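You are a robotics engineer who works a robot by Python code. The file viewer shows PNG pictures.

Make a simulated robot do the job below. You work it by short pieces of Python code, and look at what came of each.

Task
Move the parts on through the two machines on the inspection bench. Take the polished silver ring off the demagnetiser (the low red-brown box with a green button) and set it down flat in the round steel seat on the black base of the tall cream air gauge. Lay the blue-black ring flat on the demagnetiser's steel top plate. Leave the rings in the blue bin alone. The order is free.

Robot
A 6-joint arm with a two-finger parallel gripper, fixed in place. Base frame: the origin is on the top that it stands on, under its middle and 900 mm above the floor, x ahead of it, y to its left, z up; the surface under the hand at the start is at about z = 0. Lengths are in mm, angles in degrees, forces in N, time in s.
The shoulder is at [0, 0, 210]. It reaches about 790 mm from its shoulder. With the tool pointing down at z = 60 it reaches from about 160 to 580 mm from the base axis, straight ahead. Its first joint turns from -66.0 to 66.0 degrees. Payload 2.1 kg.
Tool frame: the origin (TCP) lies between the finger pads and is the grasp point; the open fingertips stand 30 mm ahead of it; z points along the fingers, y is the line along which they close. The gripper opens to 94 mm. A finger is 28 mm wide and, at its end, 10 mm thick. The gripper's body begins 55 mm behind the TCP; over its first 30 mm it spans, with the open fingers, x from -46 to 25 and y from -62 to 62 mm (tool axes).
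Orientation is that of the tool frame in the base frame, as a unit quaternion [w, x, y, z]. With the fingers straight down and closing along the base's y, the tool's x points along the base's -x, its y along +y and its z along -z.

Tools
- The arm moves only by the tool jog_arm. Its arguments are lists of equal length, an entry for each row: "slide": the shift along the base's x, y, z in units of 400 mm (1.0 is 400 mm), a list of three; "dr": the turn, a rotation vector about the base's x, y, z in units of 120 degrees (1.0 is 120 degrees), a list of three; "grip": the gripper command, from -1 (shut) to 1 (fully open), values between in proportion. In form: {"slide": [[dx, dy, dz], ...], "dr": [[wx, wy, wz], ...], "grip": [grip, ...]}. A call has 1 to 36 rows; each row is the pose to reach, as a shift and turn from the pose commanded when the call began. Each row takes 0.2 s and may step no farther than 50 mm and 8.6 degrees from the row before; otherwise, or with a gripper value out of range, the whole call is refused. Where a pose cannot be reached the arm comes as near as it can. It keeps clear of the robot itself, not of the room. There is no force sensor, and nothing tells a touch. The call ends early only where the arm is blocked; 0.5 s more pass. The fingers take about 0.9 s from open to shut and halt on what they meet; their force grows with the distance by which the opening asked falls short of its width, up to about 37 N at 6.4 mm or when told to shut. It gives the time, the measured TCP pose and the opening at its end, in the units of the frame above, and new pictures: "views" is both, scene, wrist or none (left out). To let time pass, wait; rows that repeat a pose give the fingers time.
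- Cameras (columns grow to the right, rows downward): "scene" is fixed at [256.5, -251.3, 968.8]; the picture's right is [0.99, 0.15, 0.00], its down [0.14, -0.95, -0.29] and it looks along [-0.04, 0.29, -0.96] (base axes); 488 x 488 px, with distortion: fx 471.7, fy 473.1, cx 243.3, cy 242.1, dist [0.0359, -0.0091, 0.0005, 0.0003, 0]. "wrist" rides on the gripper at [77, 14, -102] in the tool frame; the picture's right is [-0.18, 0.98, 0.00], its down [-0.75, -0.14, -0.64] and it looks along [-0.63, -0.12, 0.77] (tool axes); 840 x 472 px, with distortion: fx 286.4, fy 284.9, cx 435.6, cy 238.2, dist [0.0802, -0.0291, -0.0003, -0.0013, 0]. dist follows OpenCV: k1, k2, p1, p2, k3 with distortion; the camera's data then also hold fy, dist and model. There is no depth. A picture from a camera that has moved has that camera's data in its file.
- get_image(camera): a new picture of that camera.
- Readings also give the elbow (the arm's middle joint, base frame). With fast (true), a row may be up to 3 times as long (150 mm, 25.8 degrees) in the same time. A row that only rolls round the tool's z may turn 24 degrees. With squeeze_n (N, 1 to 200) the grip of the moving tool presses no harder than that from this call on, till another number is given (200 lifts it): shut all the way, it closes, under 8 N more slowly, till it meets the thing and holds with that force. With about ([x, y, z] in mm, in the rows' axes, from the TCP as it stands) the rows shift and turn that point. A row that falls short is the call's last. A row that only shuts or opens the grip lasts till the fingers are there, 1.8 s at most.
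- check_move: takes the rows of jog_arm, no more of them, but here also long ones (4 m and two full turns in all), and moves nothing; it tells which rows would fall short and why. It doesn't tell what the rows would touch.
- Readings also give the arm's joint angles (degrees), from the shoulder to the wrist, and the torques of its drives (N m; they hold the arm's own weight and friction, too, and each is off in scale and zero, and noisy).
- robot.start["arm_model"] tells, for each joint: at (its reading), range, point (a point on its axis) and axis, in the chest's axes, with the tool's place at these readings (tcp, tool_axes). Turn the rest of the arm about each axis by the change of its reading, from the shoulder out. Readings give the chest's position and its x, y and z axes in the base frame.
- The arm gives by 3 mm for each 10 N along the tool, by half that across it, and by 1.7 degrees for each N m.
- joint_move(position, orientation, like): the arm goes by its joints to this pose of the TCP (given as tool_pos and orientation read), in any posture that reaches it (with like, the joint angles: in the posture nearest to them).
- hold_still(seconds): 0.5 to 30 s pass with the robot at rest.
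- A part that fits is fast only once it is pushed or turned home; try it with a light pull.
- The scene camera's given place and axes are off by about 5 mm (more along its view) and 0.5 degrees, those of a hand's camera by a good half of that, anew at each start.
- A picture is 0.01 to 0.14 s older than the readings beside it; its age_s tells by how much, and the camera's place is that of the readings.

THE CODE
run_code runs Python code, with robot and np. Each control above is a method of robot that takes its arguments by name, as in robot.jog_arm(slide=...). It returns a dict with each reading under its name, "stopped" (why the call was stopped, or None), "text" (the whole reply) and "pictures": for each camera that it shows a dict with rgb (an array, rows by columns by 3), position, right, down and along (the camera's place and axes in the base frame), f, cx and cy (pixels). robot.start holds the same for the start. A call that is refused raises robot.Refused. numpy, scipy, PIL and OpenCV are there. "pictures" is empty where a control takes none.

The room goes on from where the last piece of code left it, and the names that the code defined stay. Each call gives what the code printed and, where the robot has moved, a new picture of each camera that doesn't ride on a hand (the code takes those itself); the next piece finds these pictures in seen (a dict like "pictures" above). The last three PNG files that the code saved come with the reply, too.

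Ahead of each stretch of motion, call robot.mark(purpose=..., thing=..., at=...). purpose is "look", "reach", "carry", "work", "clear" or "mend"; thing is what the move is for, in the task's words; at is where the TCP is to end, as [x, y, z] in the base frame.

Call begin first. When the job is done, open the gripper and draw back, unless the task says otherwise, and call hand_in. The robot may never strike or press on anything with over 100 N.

Request:
begin()

```text
The code runs in /workdir/runs/start0.
t: 0.0
tool_pos: [199.3, 121.1, 303.6]
orientation: [0.0, 0.0, 1.0, 0.0]
finger_gap: 94.0
joint angles: [-31.3, -25.6, 0.0, 75.0, 0.0, 90.0, 31.3]
joint torques: [0.32, -2.72, -0.05, -6.52, 0.06, 0.02, -0.01]
elbow: [-93.6, -54.6, 435.6]
chest position: [0.2, -0.2, 210.0]
chest axes: [[1.0, -0.0002, 0.0], [0.0002, 1.0, 0.0], [0.0, 0.0, 1.0]]
at 0 s; pictures: scene
```

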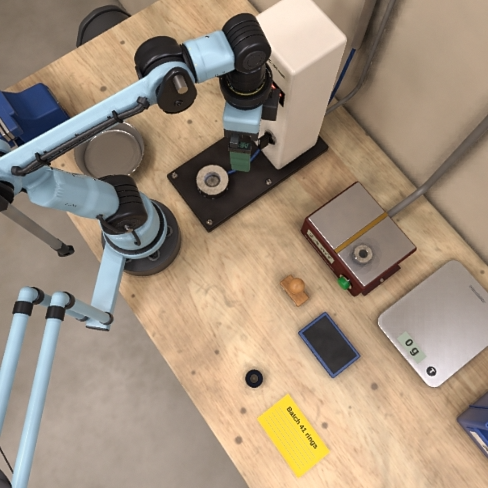

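```python
from PIL import Image
import cv2
print({k:v for k,v in robot.start.items() if k not in('pictures',)})
S=robot.get_image(camera='scene'); W=robot.get_image(camera='wrist')
print(S.keys())
ps=S['pictures']['scene']; pw=W['pictures']['wrist']
print({k:v for k,v in ps.items() if k!='rgb'});print({k:v for k,v in pw.items() if k!='rgb'})
Image.fromarray(ps['rgb']).resize((1464,1464),Image.LANCZOS).save('s.png')
Image.fromarray(pw['rgb']).resize((1680,944),Image.LANCZOS).save('w.png')
```

```text
{'stopped': None, 'text': 't: 0.0\ntool_pos: [199.3, 121.1, 303.6]\norientation: [0.0, 0.0, 1.0, 0.0]\nfinger_gap: 94.0\njoint angles: [-31.3, -25.6, 0.0, 75.0, 0.0, 90.0, 31.3]\njoint torques: [0.32, -2.72, -0.05, -6.52, 0.06, 0.02, -0.01]\nelbow: [-93.6, -54.6, 435.6]\nchest position: [0.2, -0.2, 210.0]\nchest axes: [[1.0, -0.0002, 0.0], [0.0002, 1.0, 0.0], [0.0, 0.0, 1.0]]', 't': 0.0, 'tool_pos': [199.3, 121.1, 303.6], 'orientation': [0.0, 0.0, 1.0, 0.0], 'finger_gap': 94.0, 'joint angles': [-31.3, -25.6, 0.0, 75.0, 0.0, 90.0, 31.3], 'joint torques': [0.32, -2.72, -0.05, -6.52, 0.06, 0.02, -0.01], 'elbow': [-93.6, -54.6, 435.6], 'chest position': [0.2, -0.2, 210.0], 'chest axes': [[1.0, -0.0002, 0.0], [0.0002, 1.0, 0.0], [0.0, 0.0, 1.0]], 'arm_model': {'at': [-31.32, -25.56, 0.0, 74.95, 0.03, 89.97, 31.3], 'range': [[-64.0, 64.0], [-52.0, 84.0], [0.0, 0.0], [28.0, 167.0], [-164.0, 164.0], [-115.0, 115.0], [-172.0, 172.0]], 'point': [[0.0, 0.0, -110.0], [0.0, 0.0, 0.0], [-27.6, -16.8, 67.7], [-92.2, -56.1, 225.5], [114.1, 69.4, 290.5], [199.5, 121.4, 290.5], [199.5, 121.4, 229.5]], 'axis': [[0.0, 0.0, -1.0], [0.0, 0.0, 0.0], [0.0, 0.0, 0.0], [0.0, 0.0, 0.0], [0.8543, 0.5198, 0.0], [-0.5198, 0.8543, 0.0005], [0.0001, 0.0007, -1.0]], 'slides': [False, False, False, False, False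, False, False], 'tcp': [199.6, 121.5, 94.5], 'tool_axes': [[-1.0, -0.0002, -0.0001], [-0.0002, 1.0, 0.0007], [0.0001, 0.0007, -1.0]]}}
dict_keys(['stopped', 'text', 'taken', 'pictures'])
{'position': array([ 256.5, -251.3,  968.8]), 'right': array([0.9887, 0.1502, 0.    ]), 'down': array([ 0.1437, -0.9461, -0.2901]), 'along': array([-0.0436,  0.2868, -0.957 ]), 'f': 471.7, 'cx': 243.3, 'cy': 242.1, 'fy': 473.1, 'dist': array([ 0.0359, -0.0091,  0.0005,  0.0003,  0.    ]), 'model': 'radial', 'age_s': 0.028}
{'position': array([122.9, 135.8, 406.5]), 'right': array([ 1.841e-01,  9.829e-01, -9.000e-04]), 'down': array([ 0.7534, -0.1406,  0.6423]), 'along': array([ 0.6312, -0.119 , -0.7665]), 'f': 286.4, 'cx': 435.6, 'cy': 238.2, 'fy': 284.9, 'dist': array([ 0.0802, -0.0291, -0.0003, -0.0013,  0.    ]), 'model': 'radial', 'age_s': 0.027}
at 0 s; pictures: s.png, w.png
```

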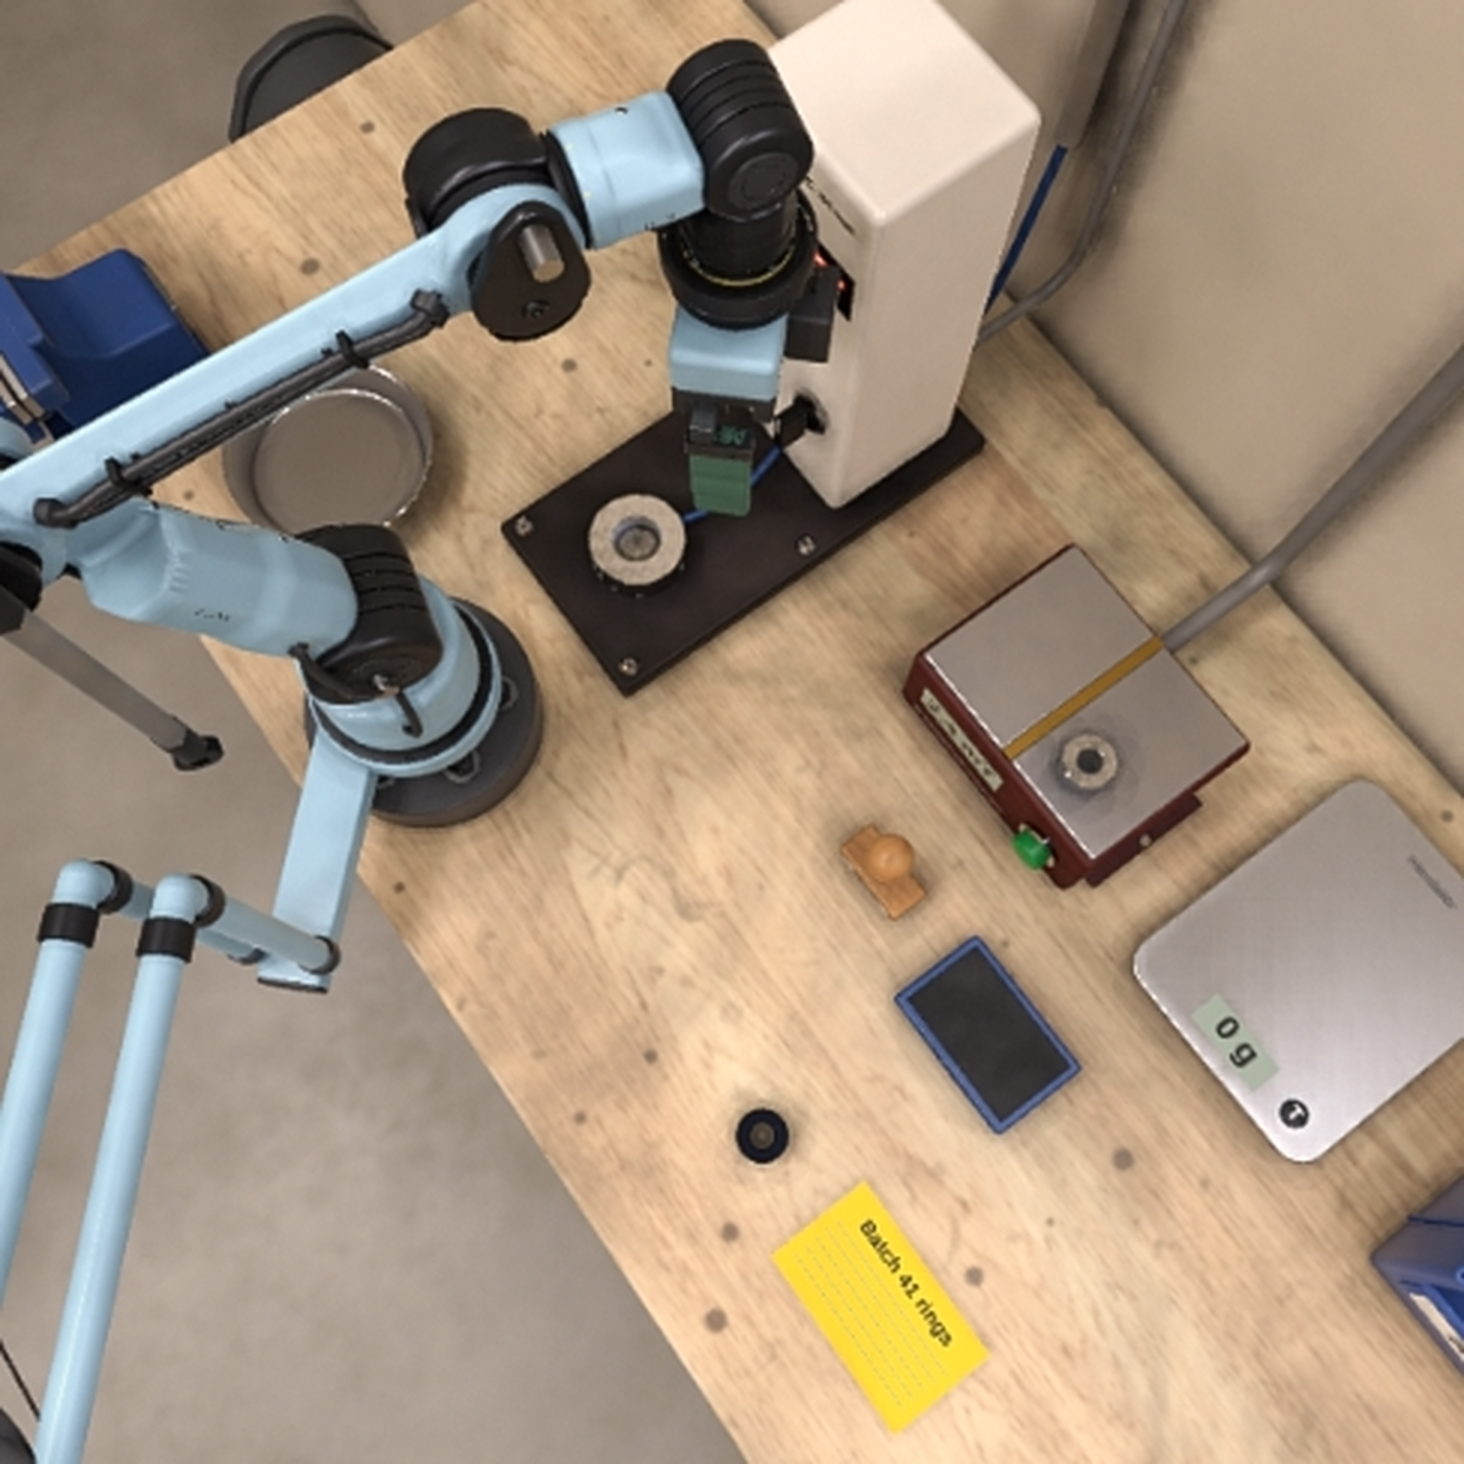

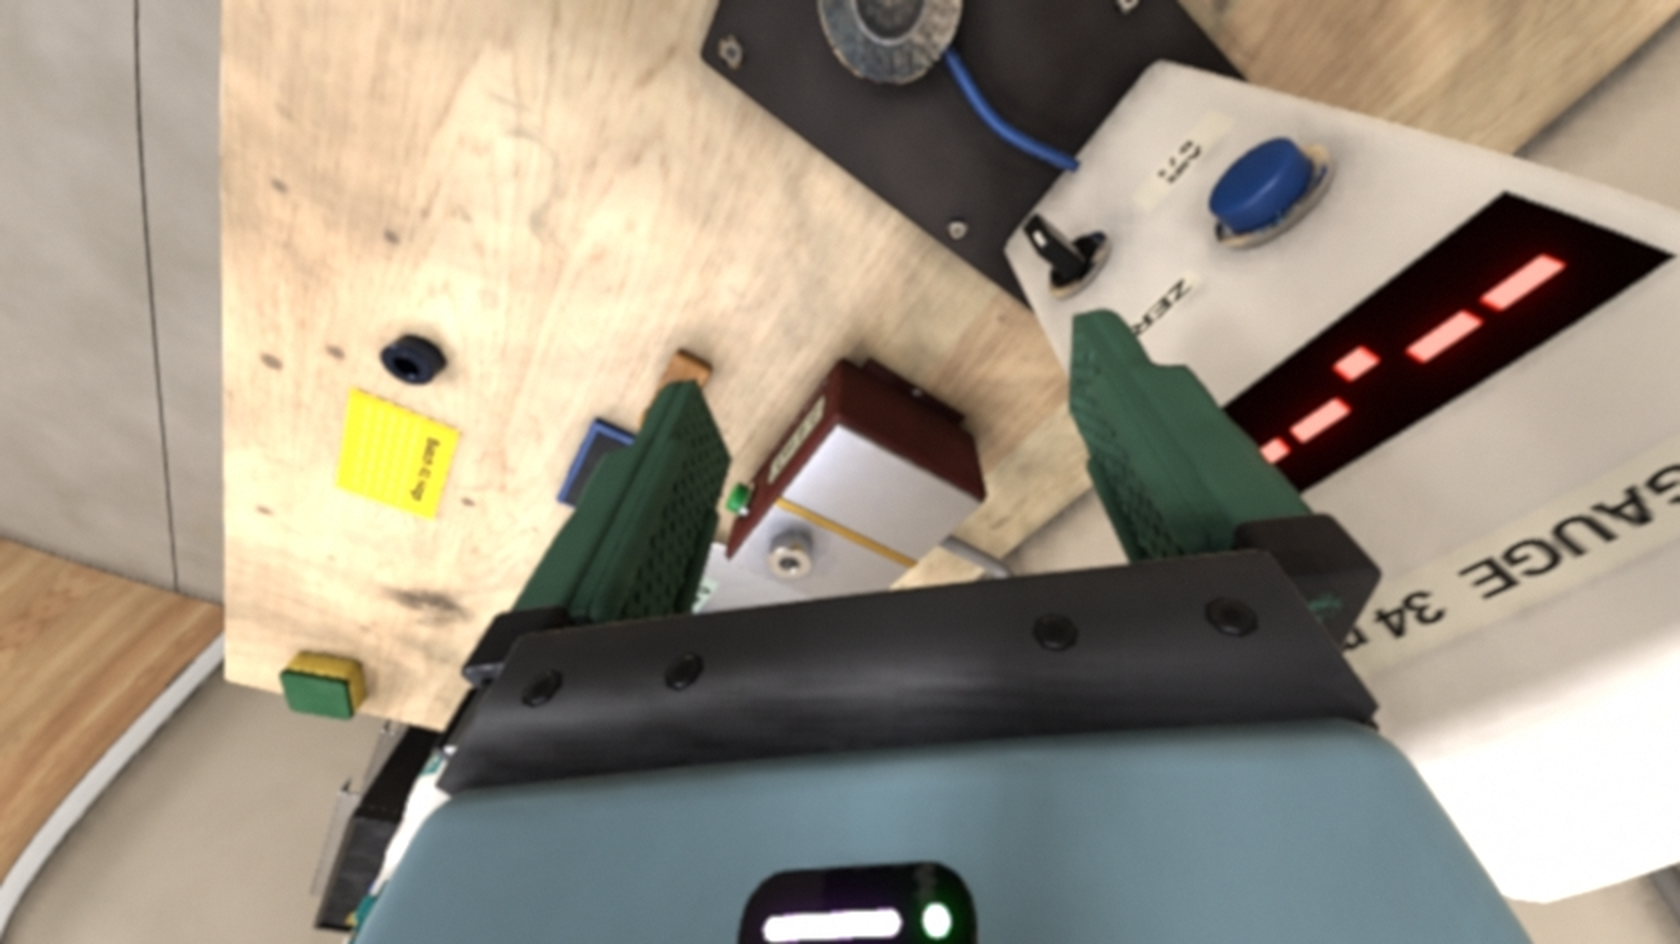

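```python
def ray(p,u,v):
    K=np.array([[p['f'],0,p['cx']],[0,p.get('fy',p['f']),p['cy']],[0,0,1]])
    n=cv2.undistortPointsIter(np.array([[[u,v]]],float),K,np.array(p['dist'],float),None,None,(3,100,1e-9))[0,0]
    d=n[0]*np.array(p['right'])+n[1]*np.array(p['down'])+np.array(p['along'])
    return np.array(p['position'],float),d/np.linalg.norm(d)
def onz(p,u,v,z):
    o,d=ray(p,u,v); return o+d*(z-o[2])/d[2]
def proj(p,X):
    X=np.atleast_2d(np.array(X,float))-p['position']
    c=np.stack([X@p['right'],X@p['down'],X@p['along']],1)
    K=np.array([[p['f'],0,p['cx']],[0,p.get('fy',p['f']),p['cy']],[0,0,1]])
    return cv2.projectPoints(c,np.zeros(3),np.zeros(3),K,np.array(p['dist'],float))[0][:,0]
def tri(*obs):
    A=np.zeros((3,3));b=np.zeros(3);R=[]
    for p,u,v in obs:
        o,d=ray(p,u,v);M=np.eye(3)-np.outer(d,d);A+=M;b+=M@o;R.append((o,M))
    X=np.linalg.solve(A,b)
    return X.round(1),[round(float(np.linalg.norm(M@(X-o))),1) for o,M in R]
def crop(p,u,v,r,s,name=None):
    # centre (u,v), half size r, scale s; pixel centres: out=(in-u0+0.5)*s-0.5
    im=Image.fromarray(p['rgb']).crop((u-r,v-r,u+r,v+r)).resize((2*r*s,2*r*s),Image.BICUBIC)
    if name: im.save(name)
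    return im
def sheet(ims,name):
    w=sum(i.width for i in ims);h=max(i.height for i in ims)
    o=Image.new('RGB',(w,h));x=0
    for i in ims:o.paste(i,(x,0));x+=i.width
    o.save(name)
sheet([crop(ps,212,180,25,10),crop(ps,363,254,25,10),crop(ps,254,378,25,10)],'a.png')
sheet([crop(pw,445,25,50,5),crop(pw,395,277,25,10),crop(pw,206,180,25,10)],'b.png')
ps0,pw0=ps,pw
def S3(u,v): return (ps0,(u+.5)/3-.5,(v+.5)/3-.5)
def W2(u,v): return (pw0,(u+.5)/2-.5,(v+.5)/2-.5)
print('silver',tri(S3(1089,760),W2(790,561)))
print('dark',tri(S3(762,1136),W2(408,364)))
print('demag corner',tri(S3(922,656),W2(839,425)))
print('demag corner2',tri(S3(1072,547),W2(982,497)))
print('demag corner3',tri(S3(1092,860),W2(731,555)))
print('card',tri(S3(864,1183),W2(459,430)),tri(S3(773,1252),W2(353,389)),tri(S3(989,1355),W2(434,517)),tri(S3(897,1432),W2(336,486)))
print('screws',tri(S3(628,667),W2(730,51)),tri(S3(806,546),W2(957,230)))
print('col',tri(S3(836,508),W2(1005,250)))
print('seat',tri(S3(637,538),W2(890,5)))
```

```text
silver (array([440.2,  15.3, 111.9]), [3.5, 3.5])
dark (array([ 273.3, -234.7,   21.7]), [0.8, 0.8])
demag corner (array([331.9,  75.7,  96.3]), [1.5, 1.5])
demag corner2 (array([422.2, 167.3,  89.3]), [4.6, 4.6])
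demag corner3 (array([452.6, -41.3,  85.2]), [3.6, 3.6])
card (array([ 342.3, -253.4,    4.6]), [1.5, 1.5]) (array([ 290.7, -302.7,    8.3]), [0.6, 0.6]) (array([ 431.8, -342.3,    0.9]), [1.8, 1.8]) (array([ 379. , -393.3,    5.2]), [2.0, 2.0])
screws (array([136.5,  60.3,  37.3]), [0.1, 0.1]) (array([244.9, 168. ,  35.9]), [2.7, 2.7])
col (array([261.6, 196.9,  40.8]), [4.0, 4.0])
seat (array([132. , 141.8,  73.5]), [0.6, 0.6])
at 0 s; pictures: a.png, b.png
```

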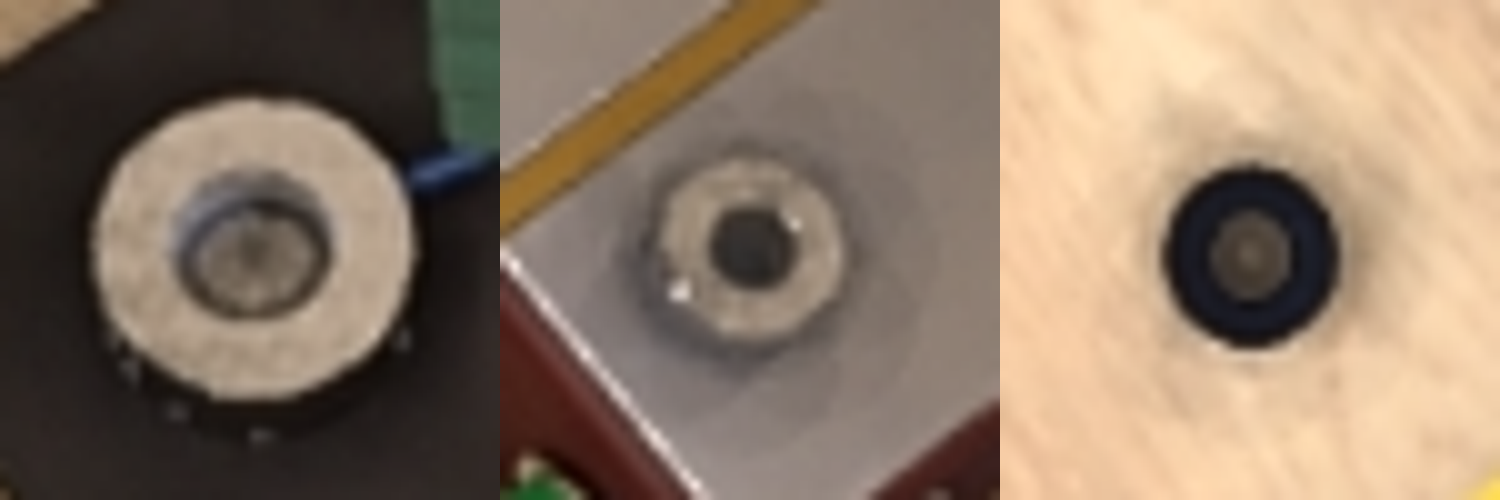

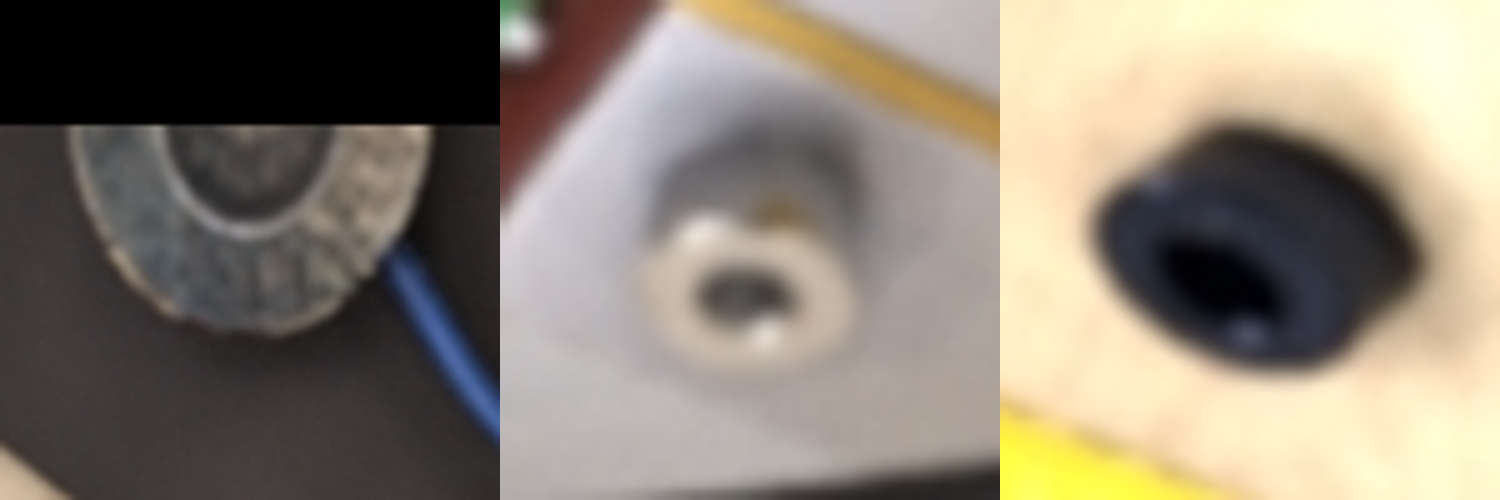

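```python
from scipy.spatial.transform import Rotation as Rot
for z in (380,400,420,440):
    print(z,[onz(*S3(*q),z).round(0) for q in [(880,222),(1040,115),(765,50)]])
print('base corner',onz(*S3(836,508),30).round(),onz(*S3(952,430),30).round())
print('knob',tri(S3(785,432),W2(1040,228)))
def pose(r): 
    q=r['orientation']; return np.array(r['tool_pos'],float),Rot.from_quat([q[1],q[2],q[3],q[0]])
R0=Rot.from_quat([0,1,0,0])
def Ryaw(a): return Rot.from_euler('z',a,degrees=True)*R0
cmd={'p':np.array([199.5,121.2,304.0]),'R':R0,'g':1.0}
def g_of(mm): return mm/94*2-1
def plan(pts,yaw=None,grip=None,step=38,n=None,gspan=(0,1)):
    # Bezier path from the commanded pose through control points, eased
    P=[cmd['p']]+[np.array(q,float) for q in pts]
    t=np.linspace(0,1,400)[:,None]
    Q=[np.tile(q,(400,1)) for q in P]
    while len(Q)>1: Q=[(1-t)*a+t*b for a,b in zip(Q[:-1],Q[1:])]
    Q=Q[0]; s=np.r_[0,np.cumsum(np.linalg.norm(np.diff(Q,axis=0),axis=1))]; L=s[-1]
    R1=cmd['R'] if yaw is None else Ryaw(yaw)
    rv=(R1*cmd['R'].inv()).as_rotvec(degrees=True)
    if n is None: n=int(max(2,np.ceil(1.3*L/step),np.ceil(1.3*np.linalg.norm(rv)/7.5)))
    x=np.arange(1,n+1)/n; e=0.45*x+0.55*(3*x*x-2*x**3)
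    g1=cmd['g'] if grip is None else grip
    pos=np.stack([np.interp(e*L,s,Q[:,i]) for i in range(3)],1)
    ge=np.clip((x-gspan[0])/(gspan[1]-gspan[0]),0,1)
    rows=dict(slide=((pos-cmd['p'])/400).tolist(),dr=(e[:,None]*rv/120).tolist(),grip=(cmd['g']+(g1-cmd['g'])*ge).tolist())
    return rows,(pos[-1],R1,g1)
log=[]
def go(pts,yaw=None,grip=None,views='both',extra={},**k):
    rows,end=plan(pts,yaw,grip,**k)
    r=robot.jog_arm(views=views,**rows,**extra)
    cmd['p'],cmd['R'],cmd['g']=end
    log.append(r)
    print(len(rows['grip']),'rows; cmd',cmd['p'].round(1),'|',r['stopped'],r['t'],r['tool_pos'],r['orientation'],r['finger_gap'],r['joint angles'],r['joint torques'])
    return r
rows,_=plan([[225,40,300],[400,12,215]],grip=g_of(66))
print(robot.check_move(**rows)['text'])
for yaw in (0,20,45):
    rows,_=plan([[132,142,90]],yaw=yaw)
    print(yaw,robot.check_move(**rows)['text'])
```

```text
380 [array([263., 188., 380.]), array([334., 261., 380.]), array([193., 279., 380.])]
400 [array([263., 174., 400.]), array([331., 244., 400.]), array([195., 261., 400.])]
420 [array([262., 159., 420.]), array([328., 226., 420.]), array([197., 243., 420.])]
440 [array([262., 144., 440.]), array([326., 209., 440.]), array([200., 225., 440.])]
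base corner [264. 206.  30.] [341. 281.  30.]
knob (array([220.3, 198.2, 136.3]), [5.1, 5.1])
every row is in reach
0 every row is in reach
20 every row is in reach
45 every row is in reach
at 0 s; pictures: scene
```

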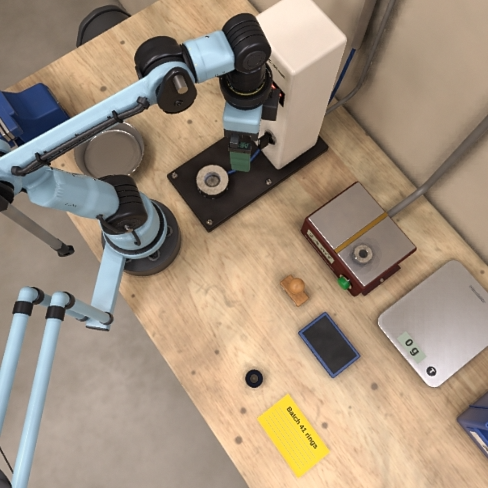

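```python
robot.mark(purpose='reach',thing='polished silver ring',at=[440,15,130])
r1=go([[235,40,300],[385,20,215]],grip=g_of(70))
p1=r1['pictures']['wrist']; print(p1['age_s'])
p1=robot.get_image(camera='wrist')['pictures']['wrist']
Image.fromarray(p1['rgb']).resize((1680,944),Image.LANCZOS).save('w.png')
u,v=proj(p1,[440,15,105])[0]; print(u,v)
crop(p1,int(u),int(v),50,10,'a.png')
```

```text
9 rows; cmd [385.  20. 215.] | None 2.2 [384.1, 22.6, 214.2] [-0.001, -0.001, 1.0, 0.002] 69.9 [-3.4, 9.0, 0.0, 100.8, 0.3, 90.1, 3.2] [0.06, -8.74, -0.08, -6.51, 0.0, -0.05, 0.03]
0.041
437.820360484461 201.3123009855805
at 2 s; pictures: scene, w.png, a.png
```

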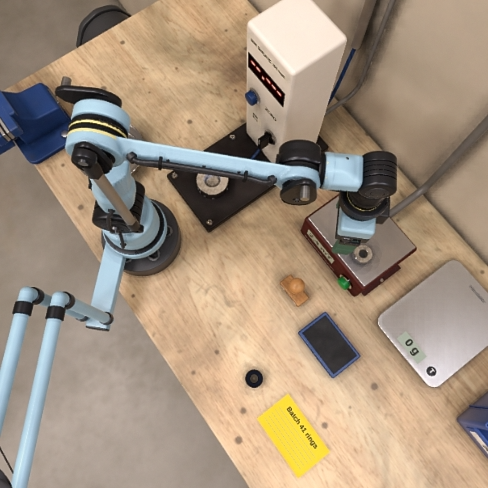

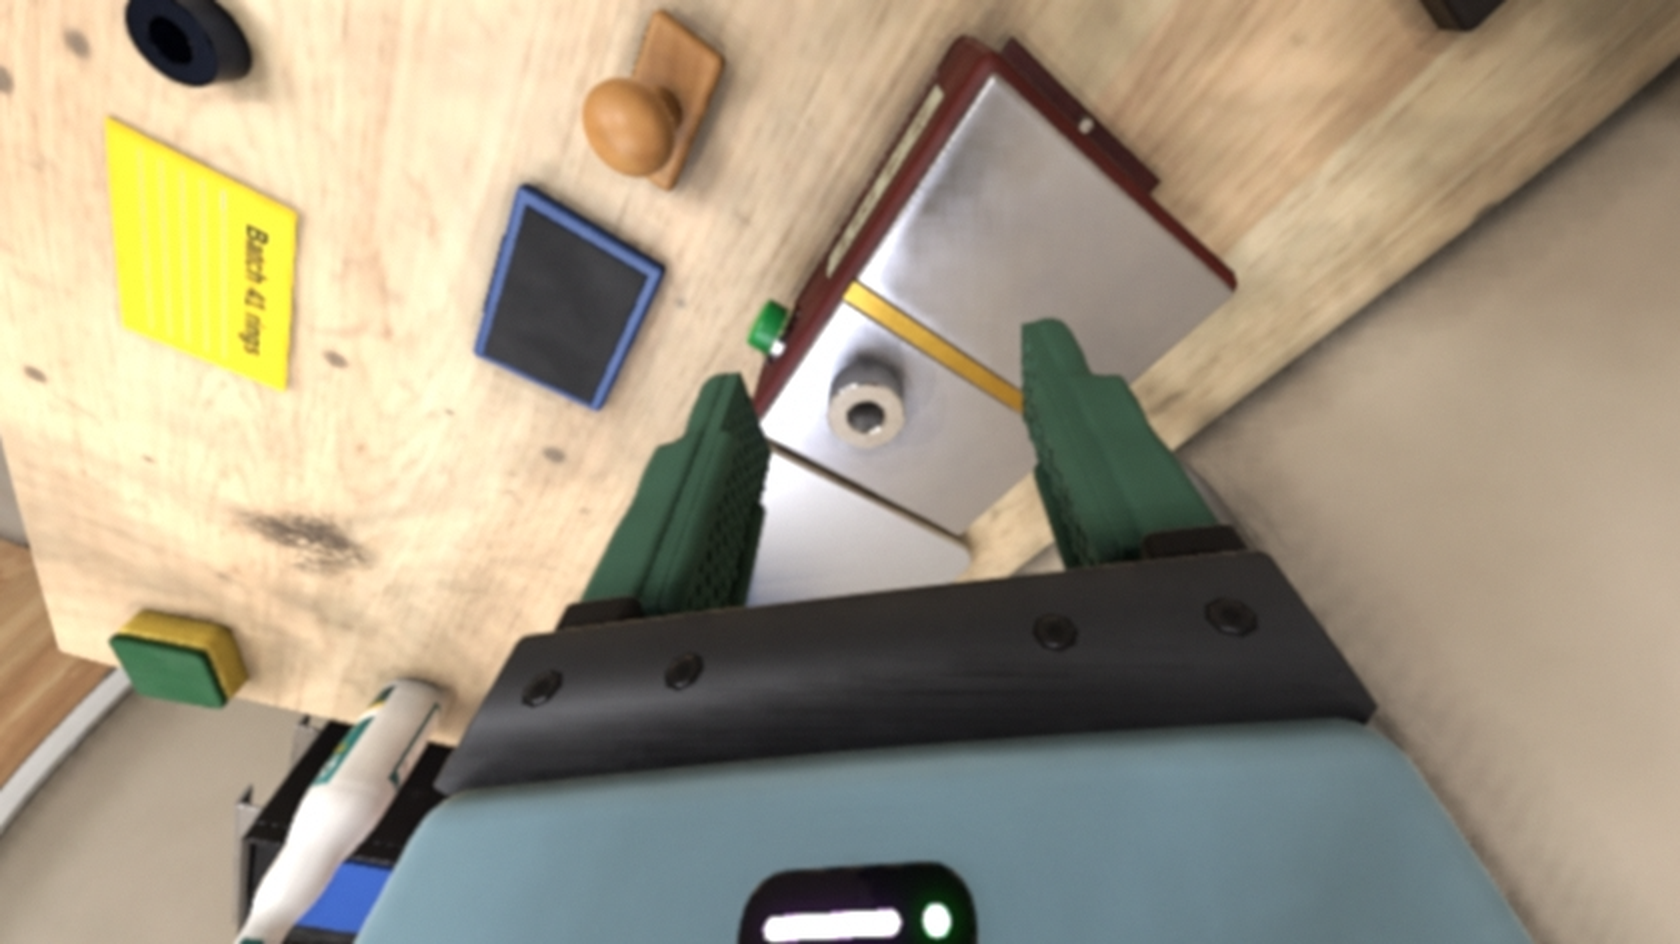

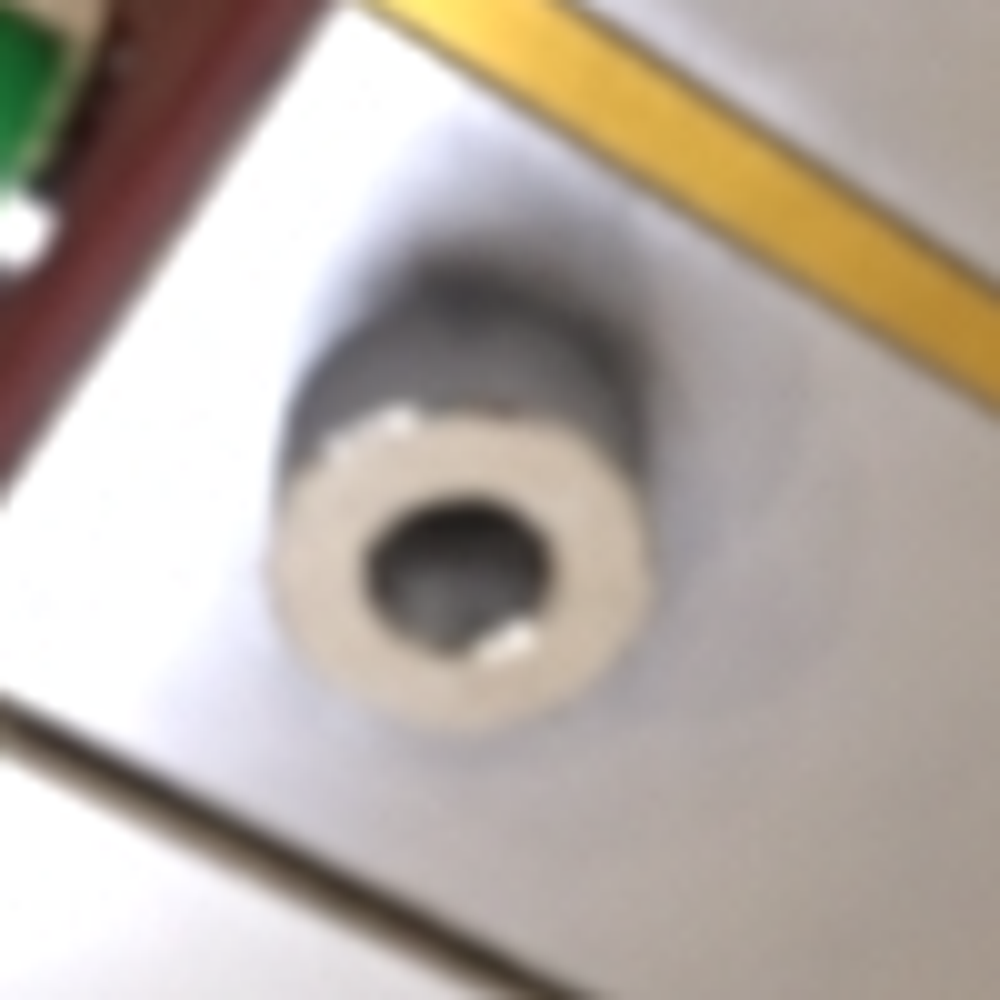

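```python
print(p1['position'],r1['pictures']['wrist']['position'],p1['along'],p1['right'])
def C(p,u,v,r,s,x,y): return (p,u-r+(x+.5)/s-.5,v-r+(y+.5)/s-.5)
def P2(p,u,v): return (p,(u+.5)/2-.5,(v+.5)/2-.5)
a=C(p1,437,201,50,10,459,575); b=C(pw0,395,277,25,10,246,298); c=C(ps0,363,254,25,10,250,246)
print(a[1:],tri(a,b),tri(a,c),tri(a,b,c))
for n,o in {'c1':(S3(922,656),W2(839,425),P2(p1,994,74)),'c2':(S3(1072,547),W2(982,497),P2(p1,1233,290)),'card1':(S3(864,1183),W2(459,430),P2(p1,298,214)),'card2':(S3(773,1252),W2(353,389),P2(p1,108,118)),'card3':(S3(989,1355),W2(434,517),P2(p1,286,390)),'card4':(S3(897,1432),W2(336,486),P2(p1,125,326)),'knot':(S3(1123,1159),W2(468,502),P2(p1,554,455))}.items():
    print(n,tri(*o[1:]),tri(o[0],o[2]),tri(*o))
# ring diameter
for z in (100,105,110):
    L=onz(*C(p1,437,201,50,10,268,575),z);R_=onz(*C(p1,437,201,50,10,655,575),z);print(z,onz(*a,z).round(1),np.linalg.norm(L-R_))
```

```text
[307.2  37.1 316.3] [307.2  37.1 316.3] [ 0.6306 -0.1149 -0.7675] [0.1826 0.9832 0.0028]
(432.45, 208.05) (array([445.4,   9.2, 105.9]), [0.0, 0.0]) (array([438.4,  12.9, 120.5]), [2.9, 2.9]) (array([439.4,  13.1, 115.1]), [2.6, 2.7, 4.1])
c1 (array([336.3,  72.7,  87.3]), [0.4, 0.4]) (array([331. ,  66.7, 123.9]), [0.5, 0.5]) (array([333.5,  74.3,  94.5]), [3.2, 1.5, 3.4])
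c2 (array([427.7, 165. ,  81.1]), [1.5, 1.5]) (array([425.2, 167.2,  88.7]), [4.6, 4.6]) (array([424.5, 166.4,  86.8]), [6.0, 3.8, 3.5])
card1 (array([ 346.4, -263.9,   -5.2]), [0.4, 0.4]) (array([ 344.2, -252.7,    7.1]), [0.7, 0.7]) (array([ 343.3, -253.7,    4.9]), [1.0, 2.3, 2.0])
card2 (array([ 292.6, -309.5,    2.5]), [0.2, 0.2]) (array([ 292.1, -302.5,    8.9]), [0.8, 0.8]) (array([ 291.5, -303. ,    8.1]), [0.6, 1.2, 1.4])
card3 (array([ 434.8, -350.7,   -4.4]), [1.1, 1.1]) (array([ 432.1, -341.2,    4.9]), [0.6, 0.6]) (array([ 431.7, -342.2,    2.5]), [1.7, 2.2, 1.3])
card4 (array([ 381.3, -402.7,   -1.4]), [0.1, 0.1]) (array([ 380.2, -392.4,    6.2]), [0.6, 0.6]) (array([ 379.3, -393.3,    5.3]), [1.9, 2.3, 0.5])
knot (array([258. ,  22.8, 302.7]), [52.9, 52.9]) (array([ 505.3, -213.1,    7.1]), [1.7, 1.7]) (array([ 459.7, -224.6,   37.3]), [39.5, 77.2, 42.3])
100 [449.3   8.4 100. ] 34.942058166345355
105 [446.    9.1 105. ] 34.13433606356347
110 [442.8   9.8 110. ] 33.32661396078154
at 2 s; pictures: none, as the robot has not moved
```

```python
r2=go([[440,11,200],[445,9,155]],grip=g_of(60))
p2=robot.get_image(camera='wrist')['pictures']['wrist']
Image.fromarray(p2['rgb']).resize((1680,944),Image.LANCZOS).save('w.png')
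u,v=proj(p2,[445,9,100])[0]; print(u,v)
crop(p2,int(u),int(v),50,10,'a.png')
```

```text
4 rows; cmd [445.   9. 155.] | None 3.5 [445.6, 10.7, 155.9] [-0.002, -0.001, 1.0, 0.002] 60.3 [-1.3, 26.4, 0.0, 109.2, 0.3, 90.2, 1.2] [0.11, -11.12, -0.02, -6.19, 0.01, -0.06, 0.03]
431.6213832890623 167.902088473402
at 4 s; pictures: scene, w.png, a.png
```

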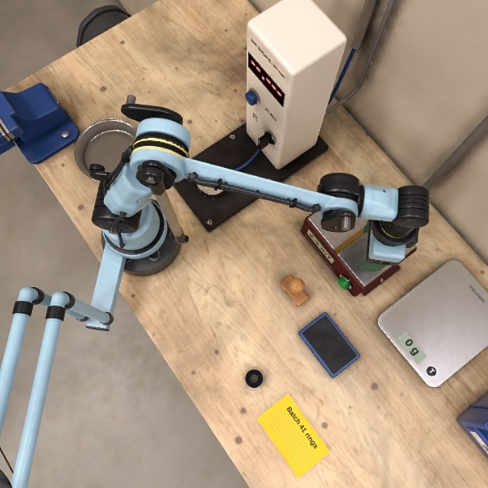

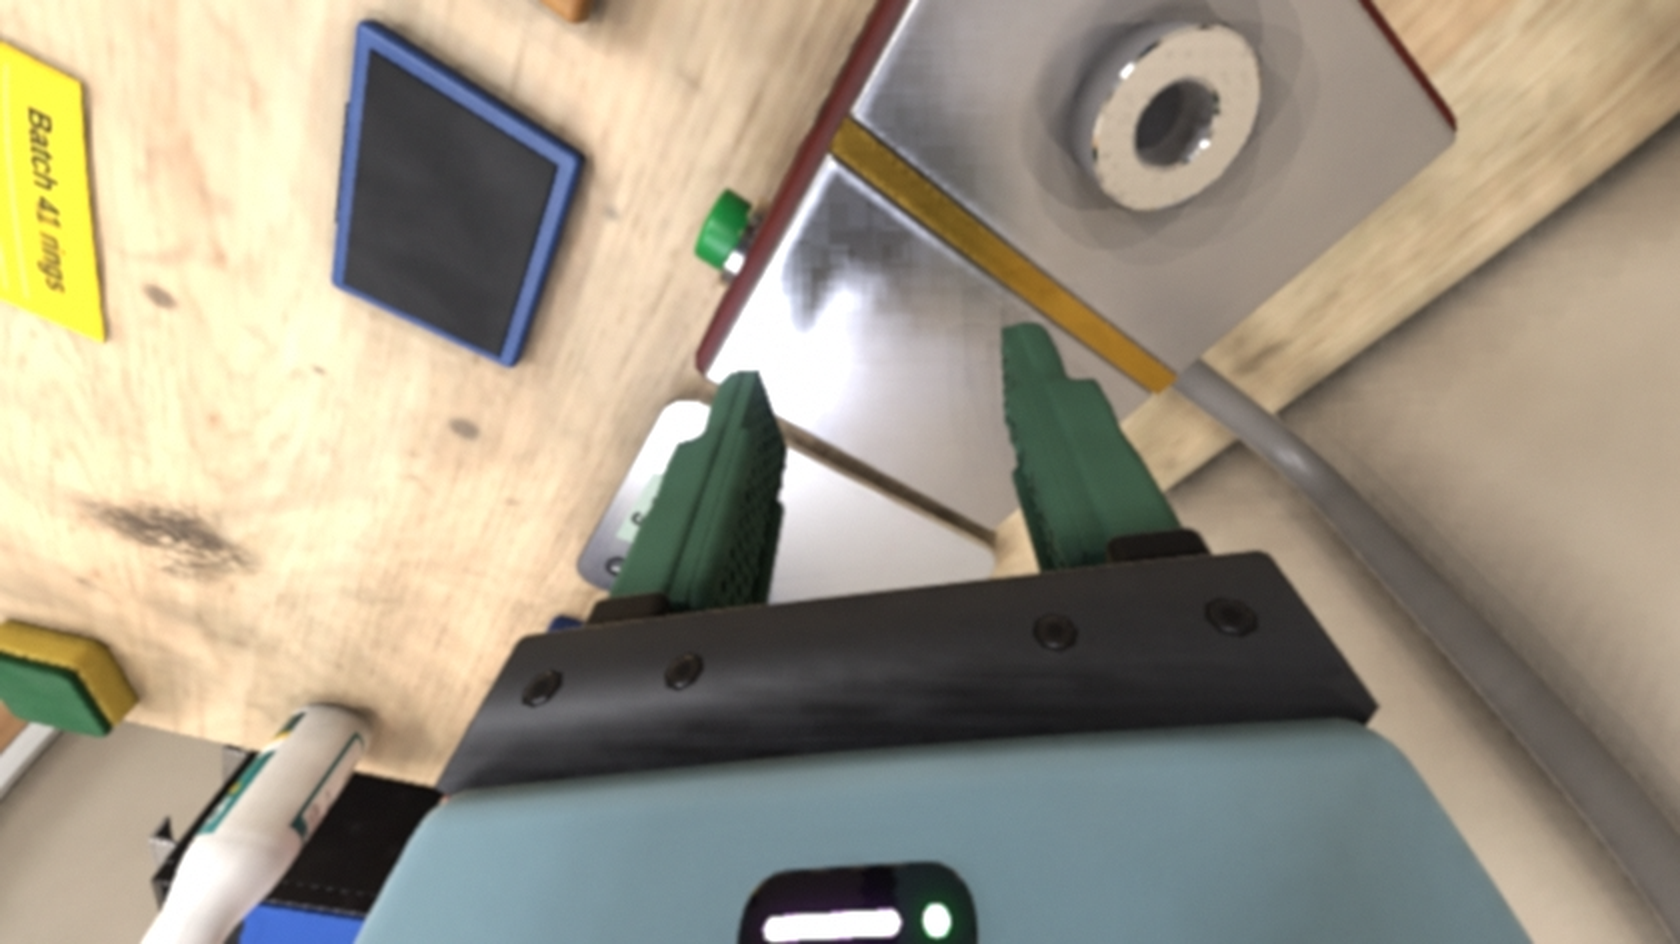

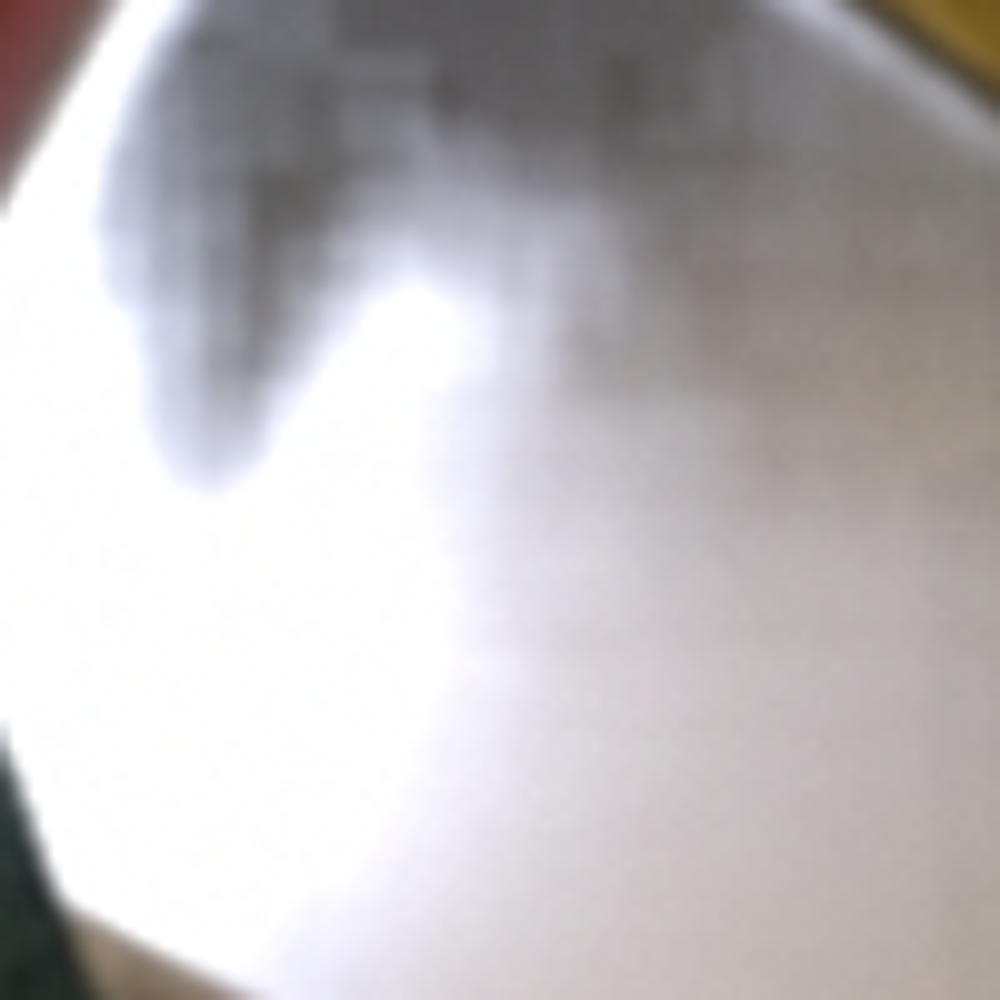

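```python
pA=r2['pictures']['wrist']
p2b=robot.get_image(camera='wrist')['pictures']['wrist']
s2=robot.get_image(camera='scene')['pictures']['scene']
sheet([crop(q,586,60,60,4) for q in (pA,p2,p2b)],'a.png')
crop(p2b,586,60,60,8,'b.png')
sheet([crop(q,360,240,70,5) for q in (r1['pictures']['scene'],s2)],'c.png')
print(p2b['position'])
for z in (100,106,110): print(onz(*P2(p2b,1177,122),z).round(1))
```

```text
[369.8  24.7 257.9]
[406.8  90.3 100. ]
[405.4  87.8 106. ]
[404.5  86.1 110. ]
at 4 s; pictures: a.png, b.png, c.png
```

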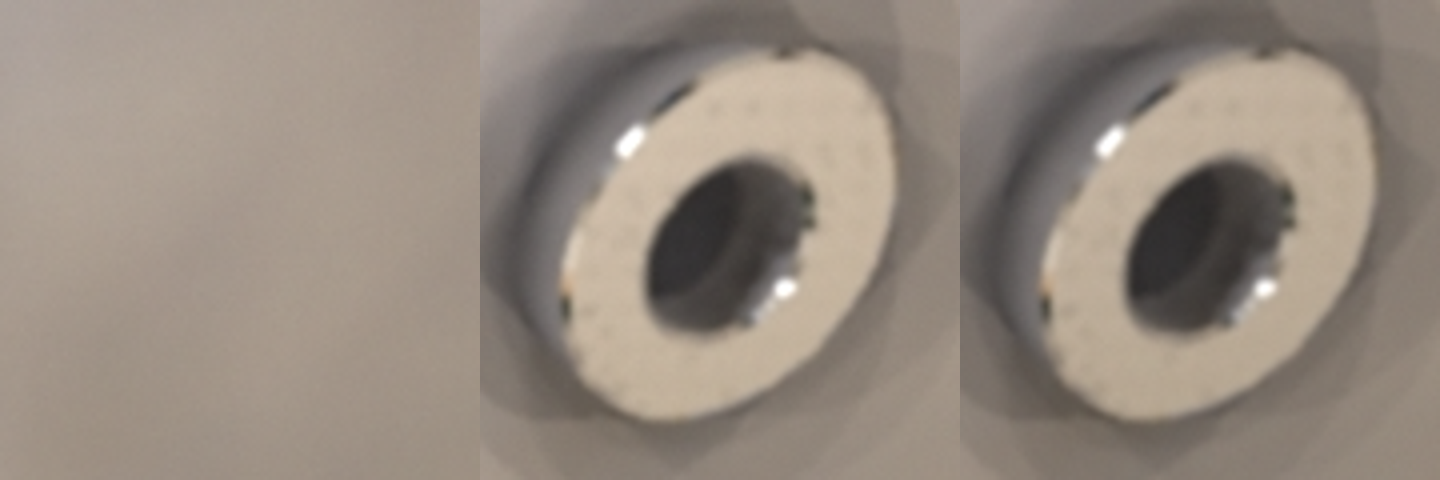

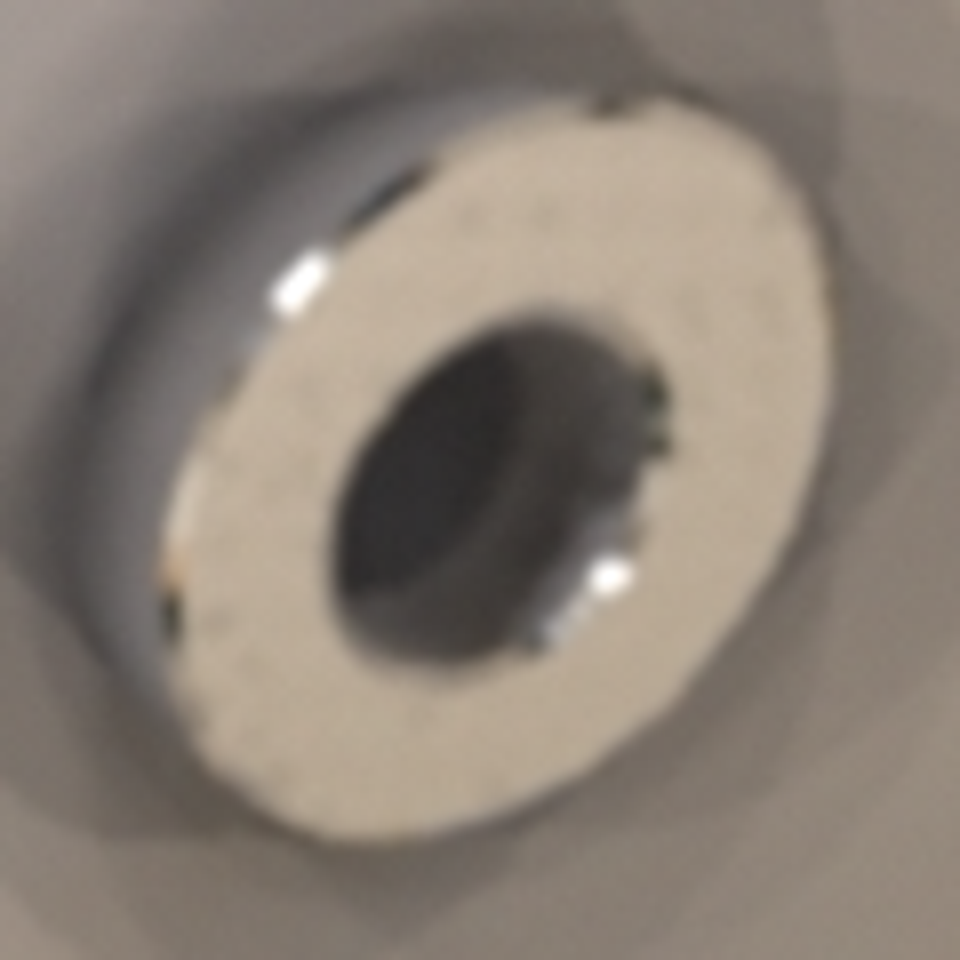

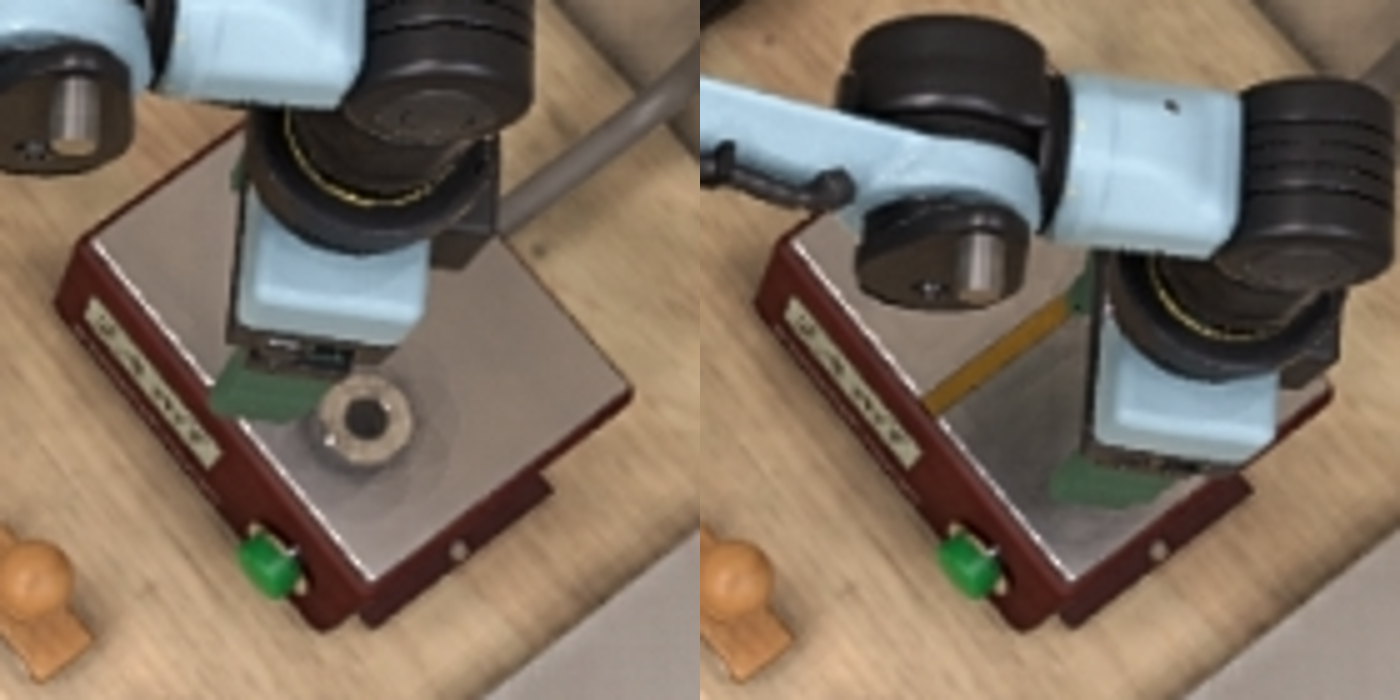

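```python
from scipy.optimize import least_squares
def circ(c,r,n=120):
    a=np.linspace(0,2*np.pi,n); return np.stack([c[0]+r*np.cos(a),c[1]+r*np.sin(a),np.full(n,c[2])],1)
from PIL import ImageDraw
def overlay(p,u,v,r,s,curves,name=None):
    im=crop(p,u,v,r,s); d=ImageDraw.Draw(im)
    for X,col in curves:
        q=(proj(p,X)-[u-r,v-r]+.5)*s-.5
        for x,y in q: d.ellipse([x-1,y-1,x+1,y+1],fill=col)
    if name: im.save(name)
    return im
def fitc(obs,x0,fix={}):
    # obs: list of (p,u,v) on one horizontal circle; x0=(x,y,z,r)
    idx=[i for i in range(4) if i not in fix]
    def full(x):
        f=np.array(x0,float);f[idx]=x
        for k,v in fix.items():f[k]=v
        return f
    def res(x):
        f=full(x);return [np.linalg.norm(onz(p,u,v,f[2])[:2]-f[:2])-f[3] for p,u,v in obs]
    s=least_squares(res,np.array(x0,float)[idx]);return full(s.x).round(2),np.round(np.std(s.fun),2)
outer=[(660,98),(770,160),(825,280),(830,400),(790,545),(690,685),(560,785),(400,842),(280,815),(195,740),(162,600),(185,470),(270,315),(390,190),(520,115)]
inner=[(540,305),(640,345),(672,420),(640,560),(550,655),(440,685),(350,650),(327,550),(365,440),(450,345)]
O=[C(p2b,586,60,60,8,*q) for q in outer]; I=[C(p2b,586,60,60,8,*q) for q in inner]
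print(fitc(O,(405,88,106,17),{3:17}),fitc(O,(405,88,106,17),{2:106}),fitc(I,(405,88,106,8),{2:106}))
overlay(pA,431,167,50,10,[(circ([445.4,9.2,106],17),'red'),(circ([445.4,9.2,86],17),'lime')],'a.png')
overlay(p1,437,201,50,10,[(circ([445.4,9.2,106],17),'red'),(circ([445.4,9.2,86],17),'lime')],'b.png')
overlay(p2b,586,60,60,8,[(circ([405.4,87.8,106],17),'red'),(circ([405.4,87.8,86],17),'lime')],'c.png')
```

```text
(array([405.41,  86.21, 108.52,  17.  ]), np.float64(0.16)) (array([406.01,  87.24, 106.  ,  17.29]), np.float64(0.16)) (array([406.26,  87.74, 106.  ,   9.01]), np.float64(0.17))
at 4 s; pictures: a.png, b.png, c.png
```

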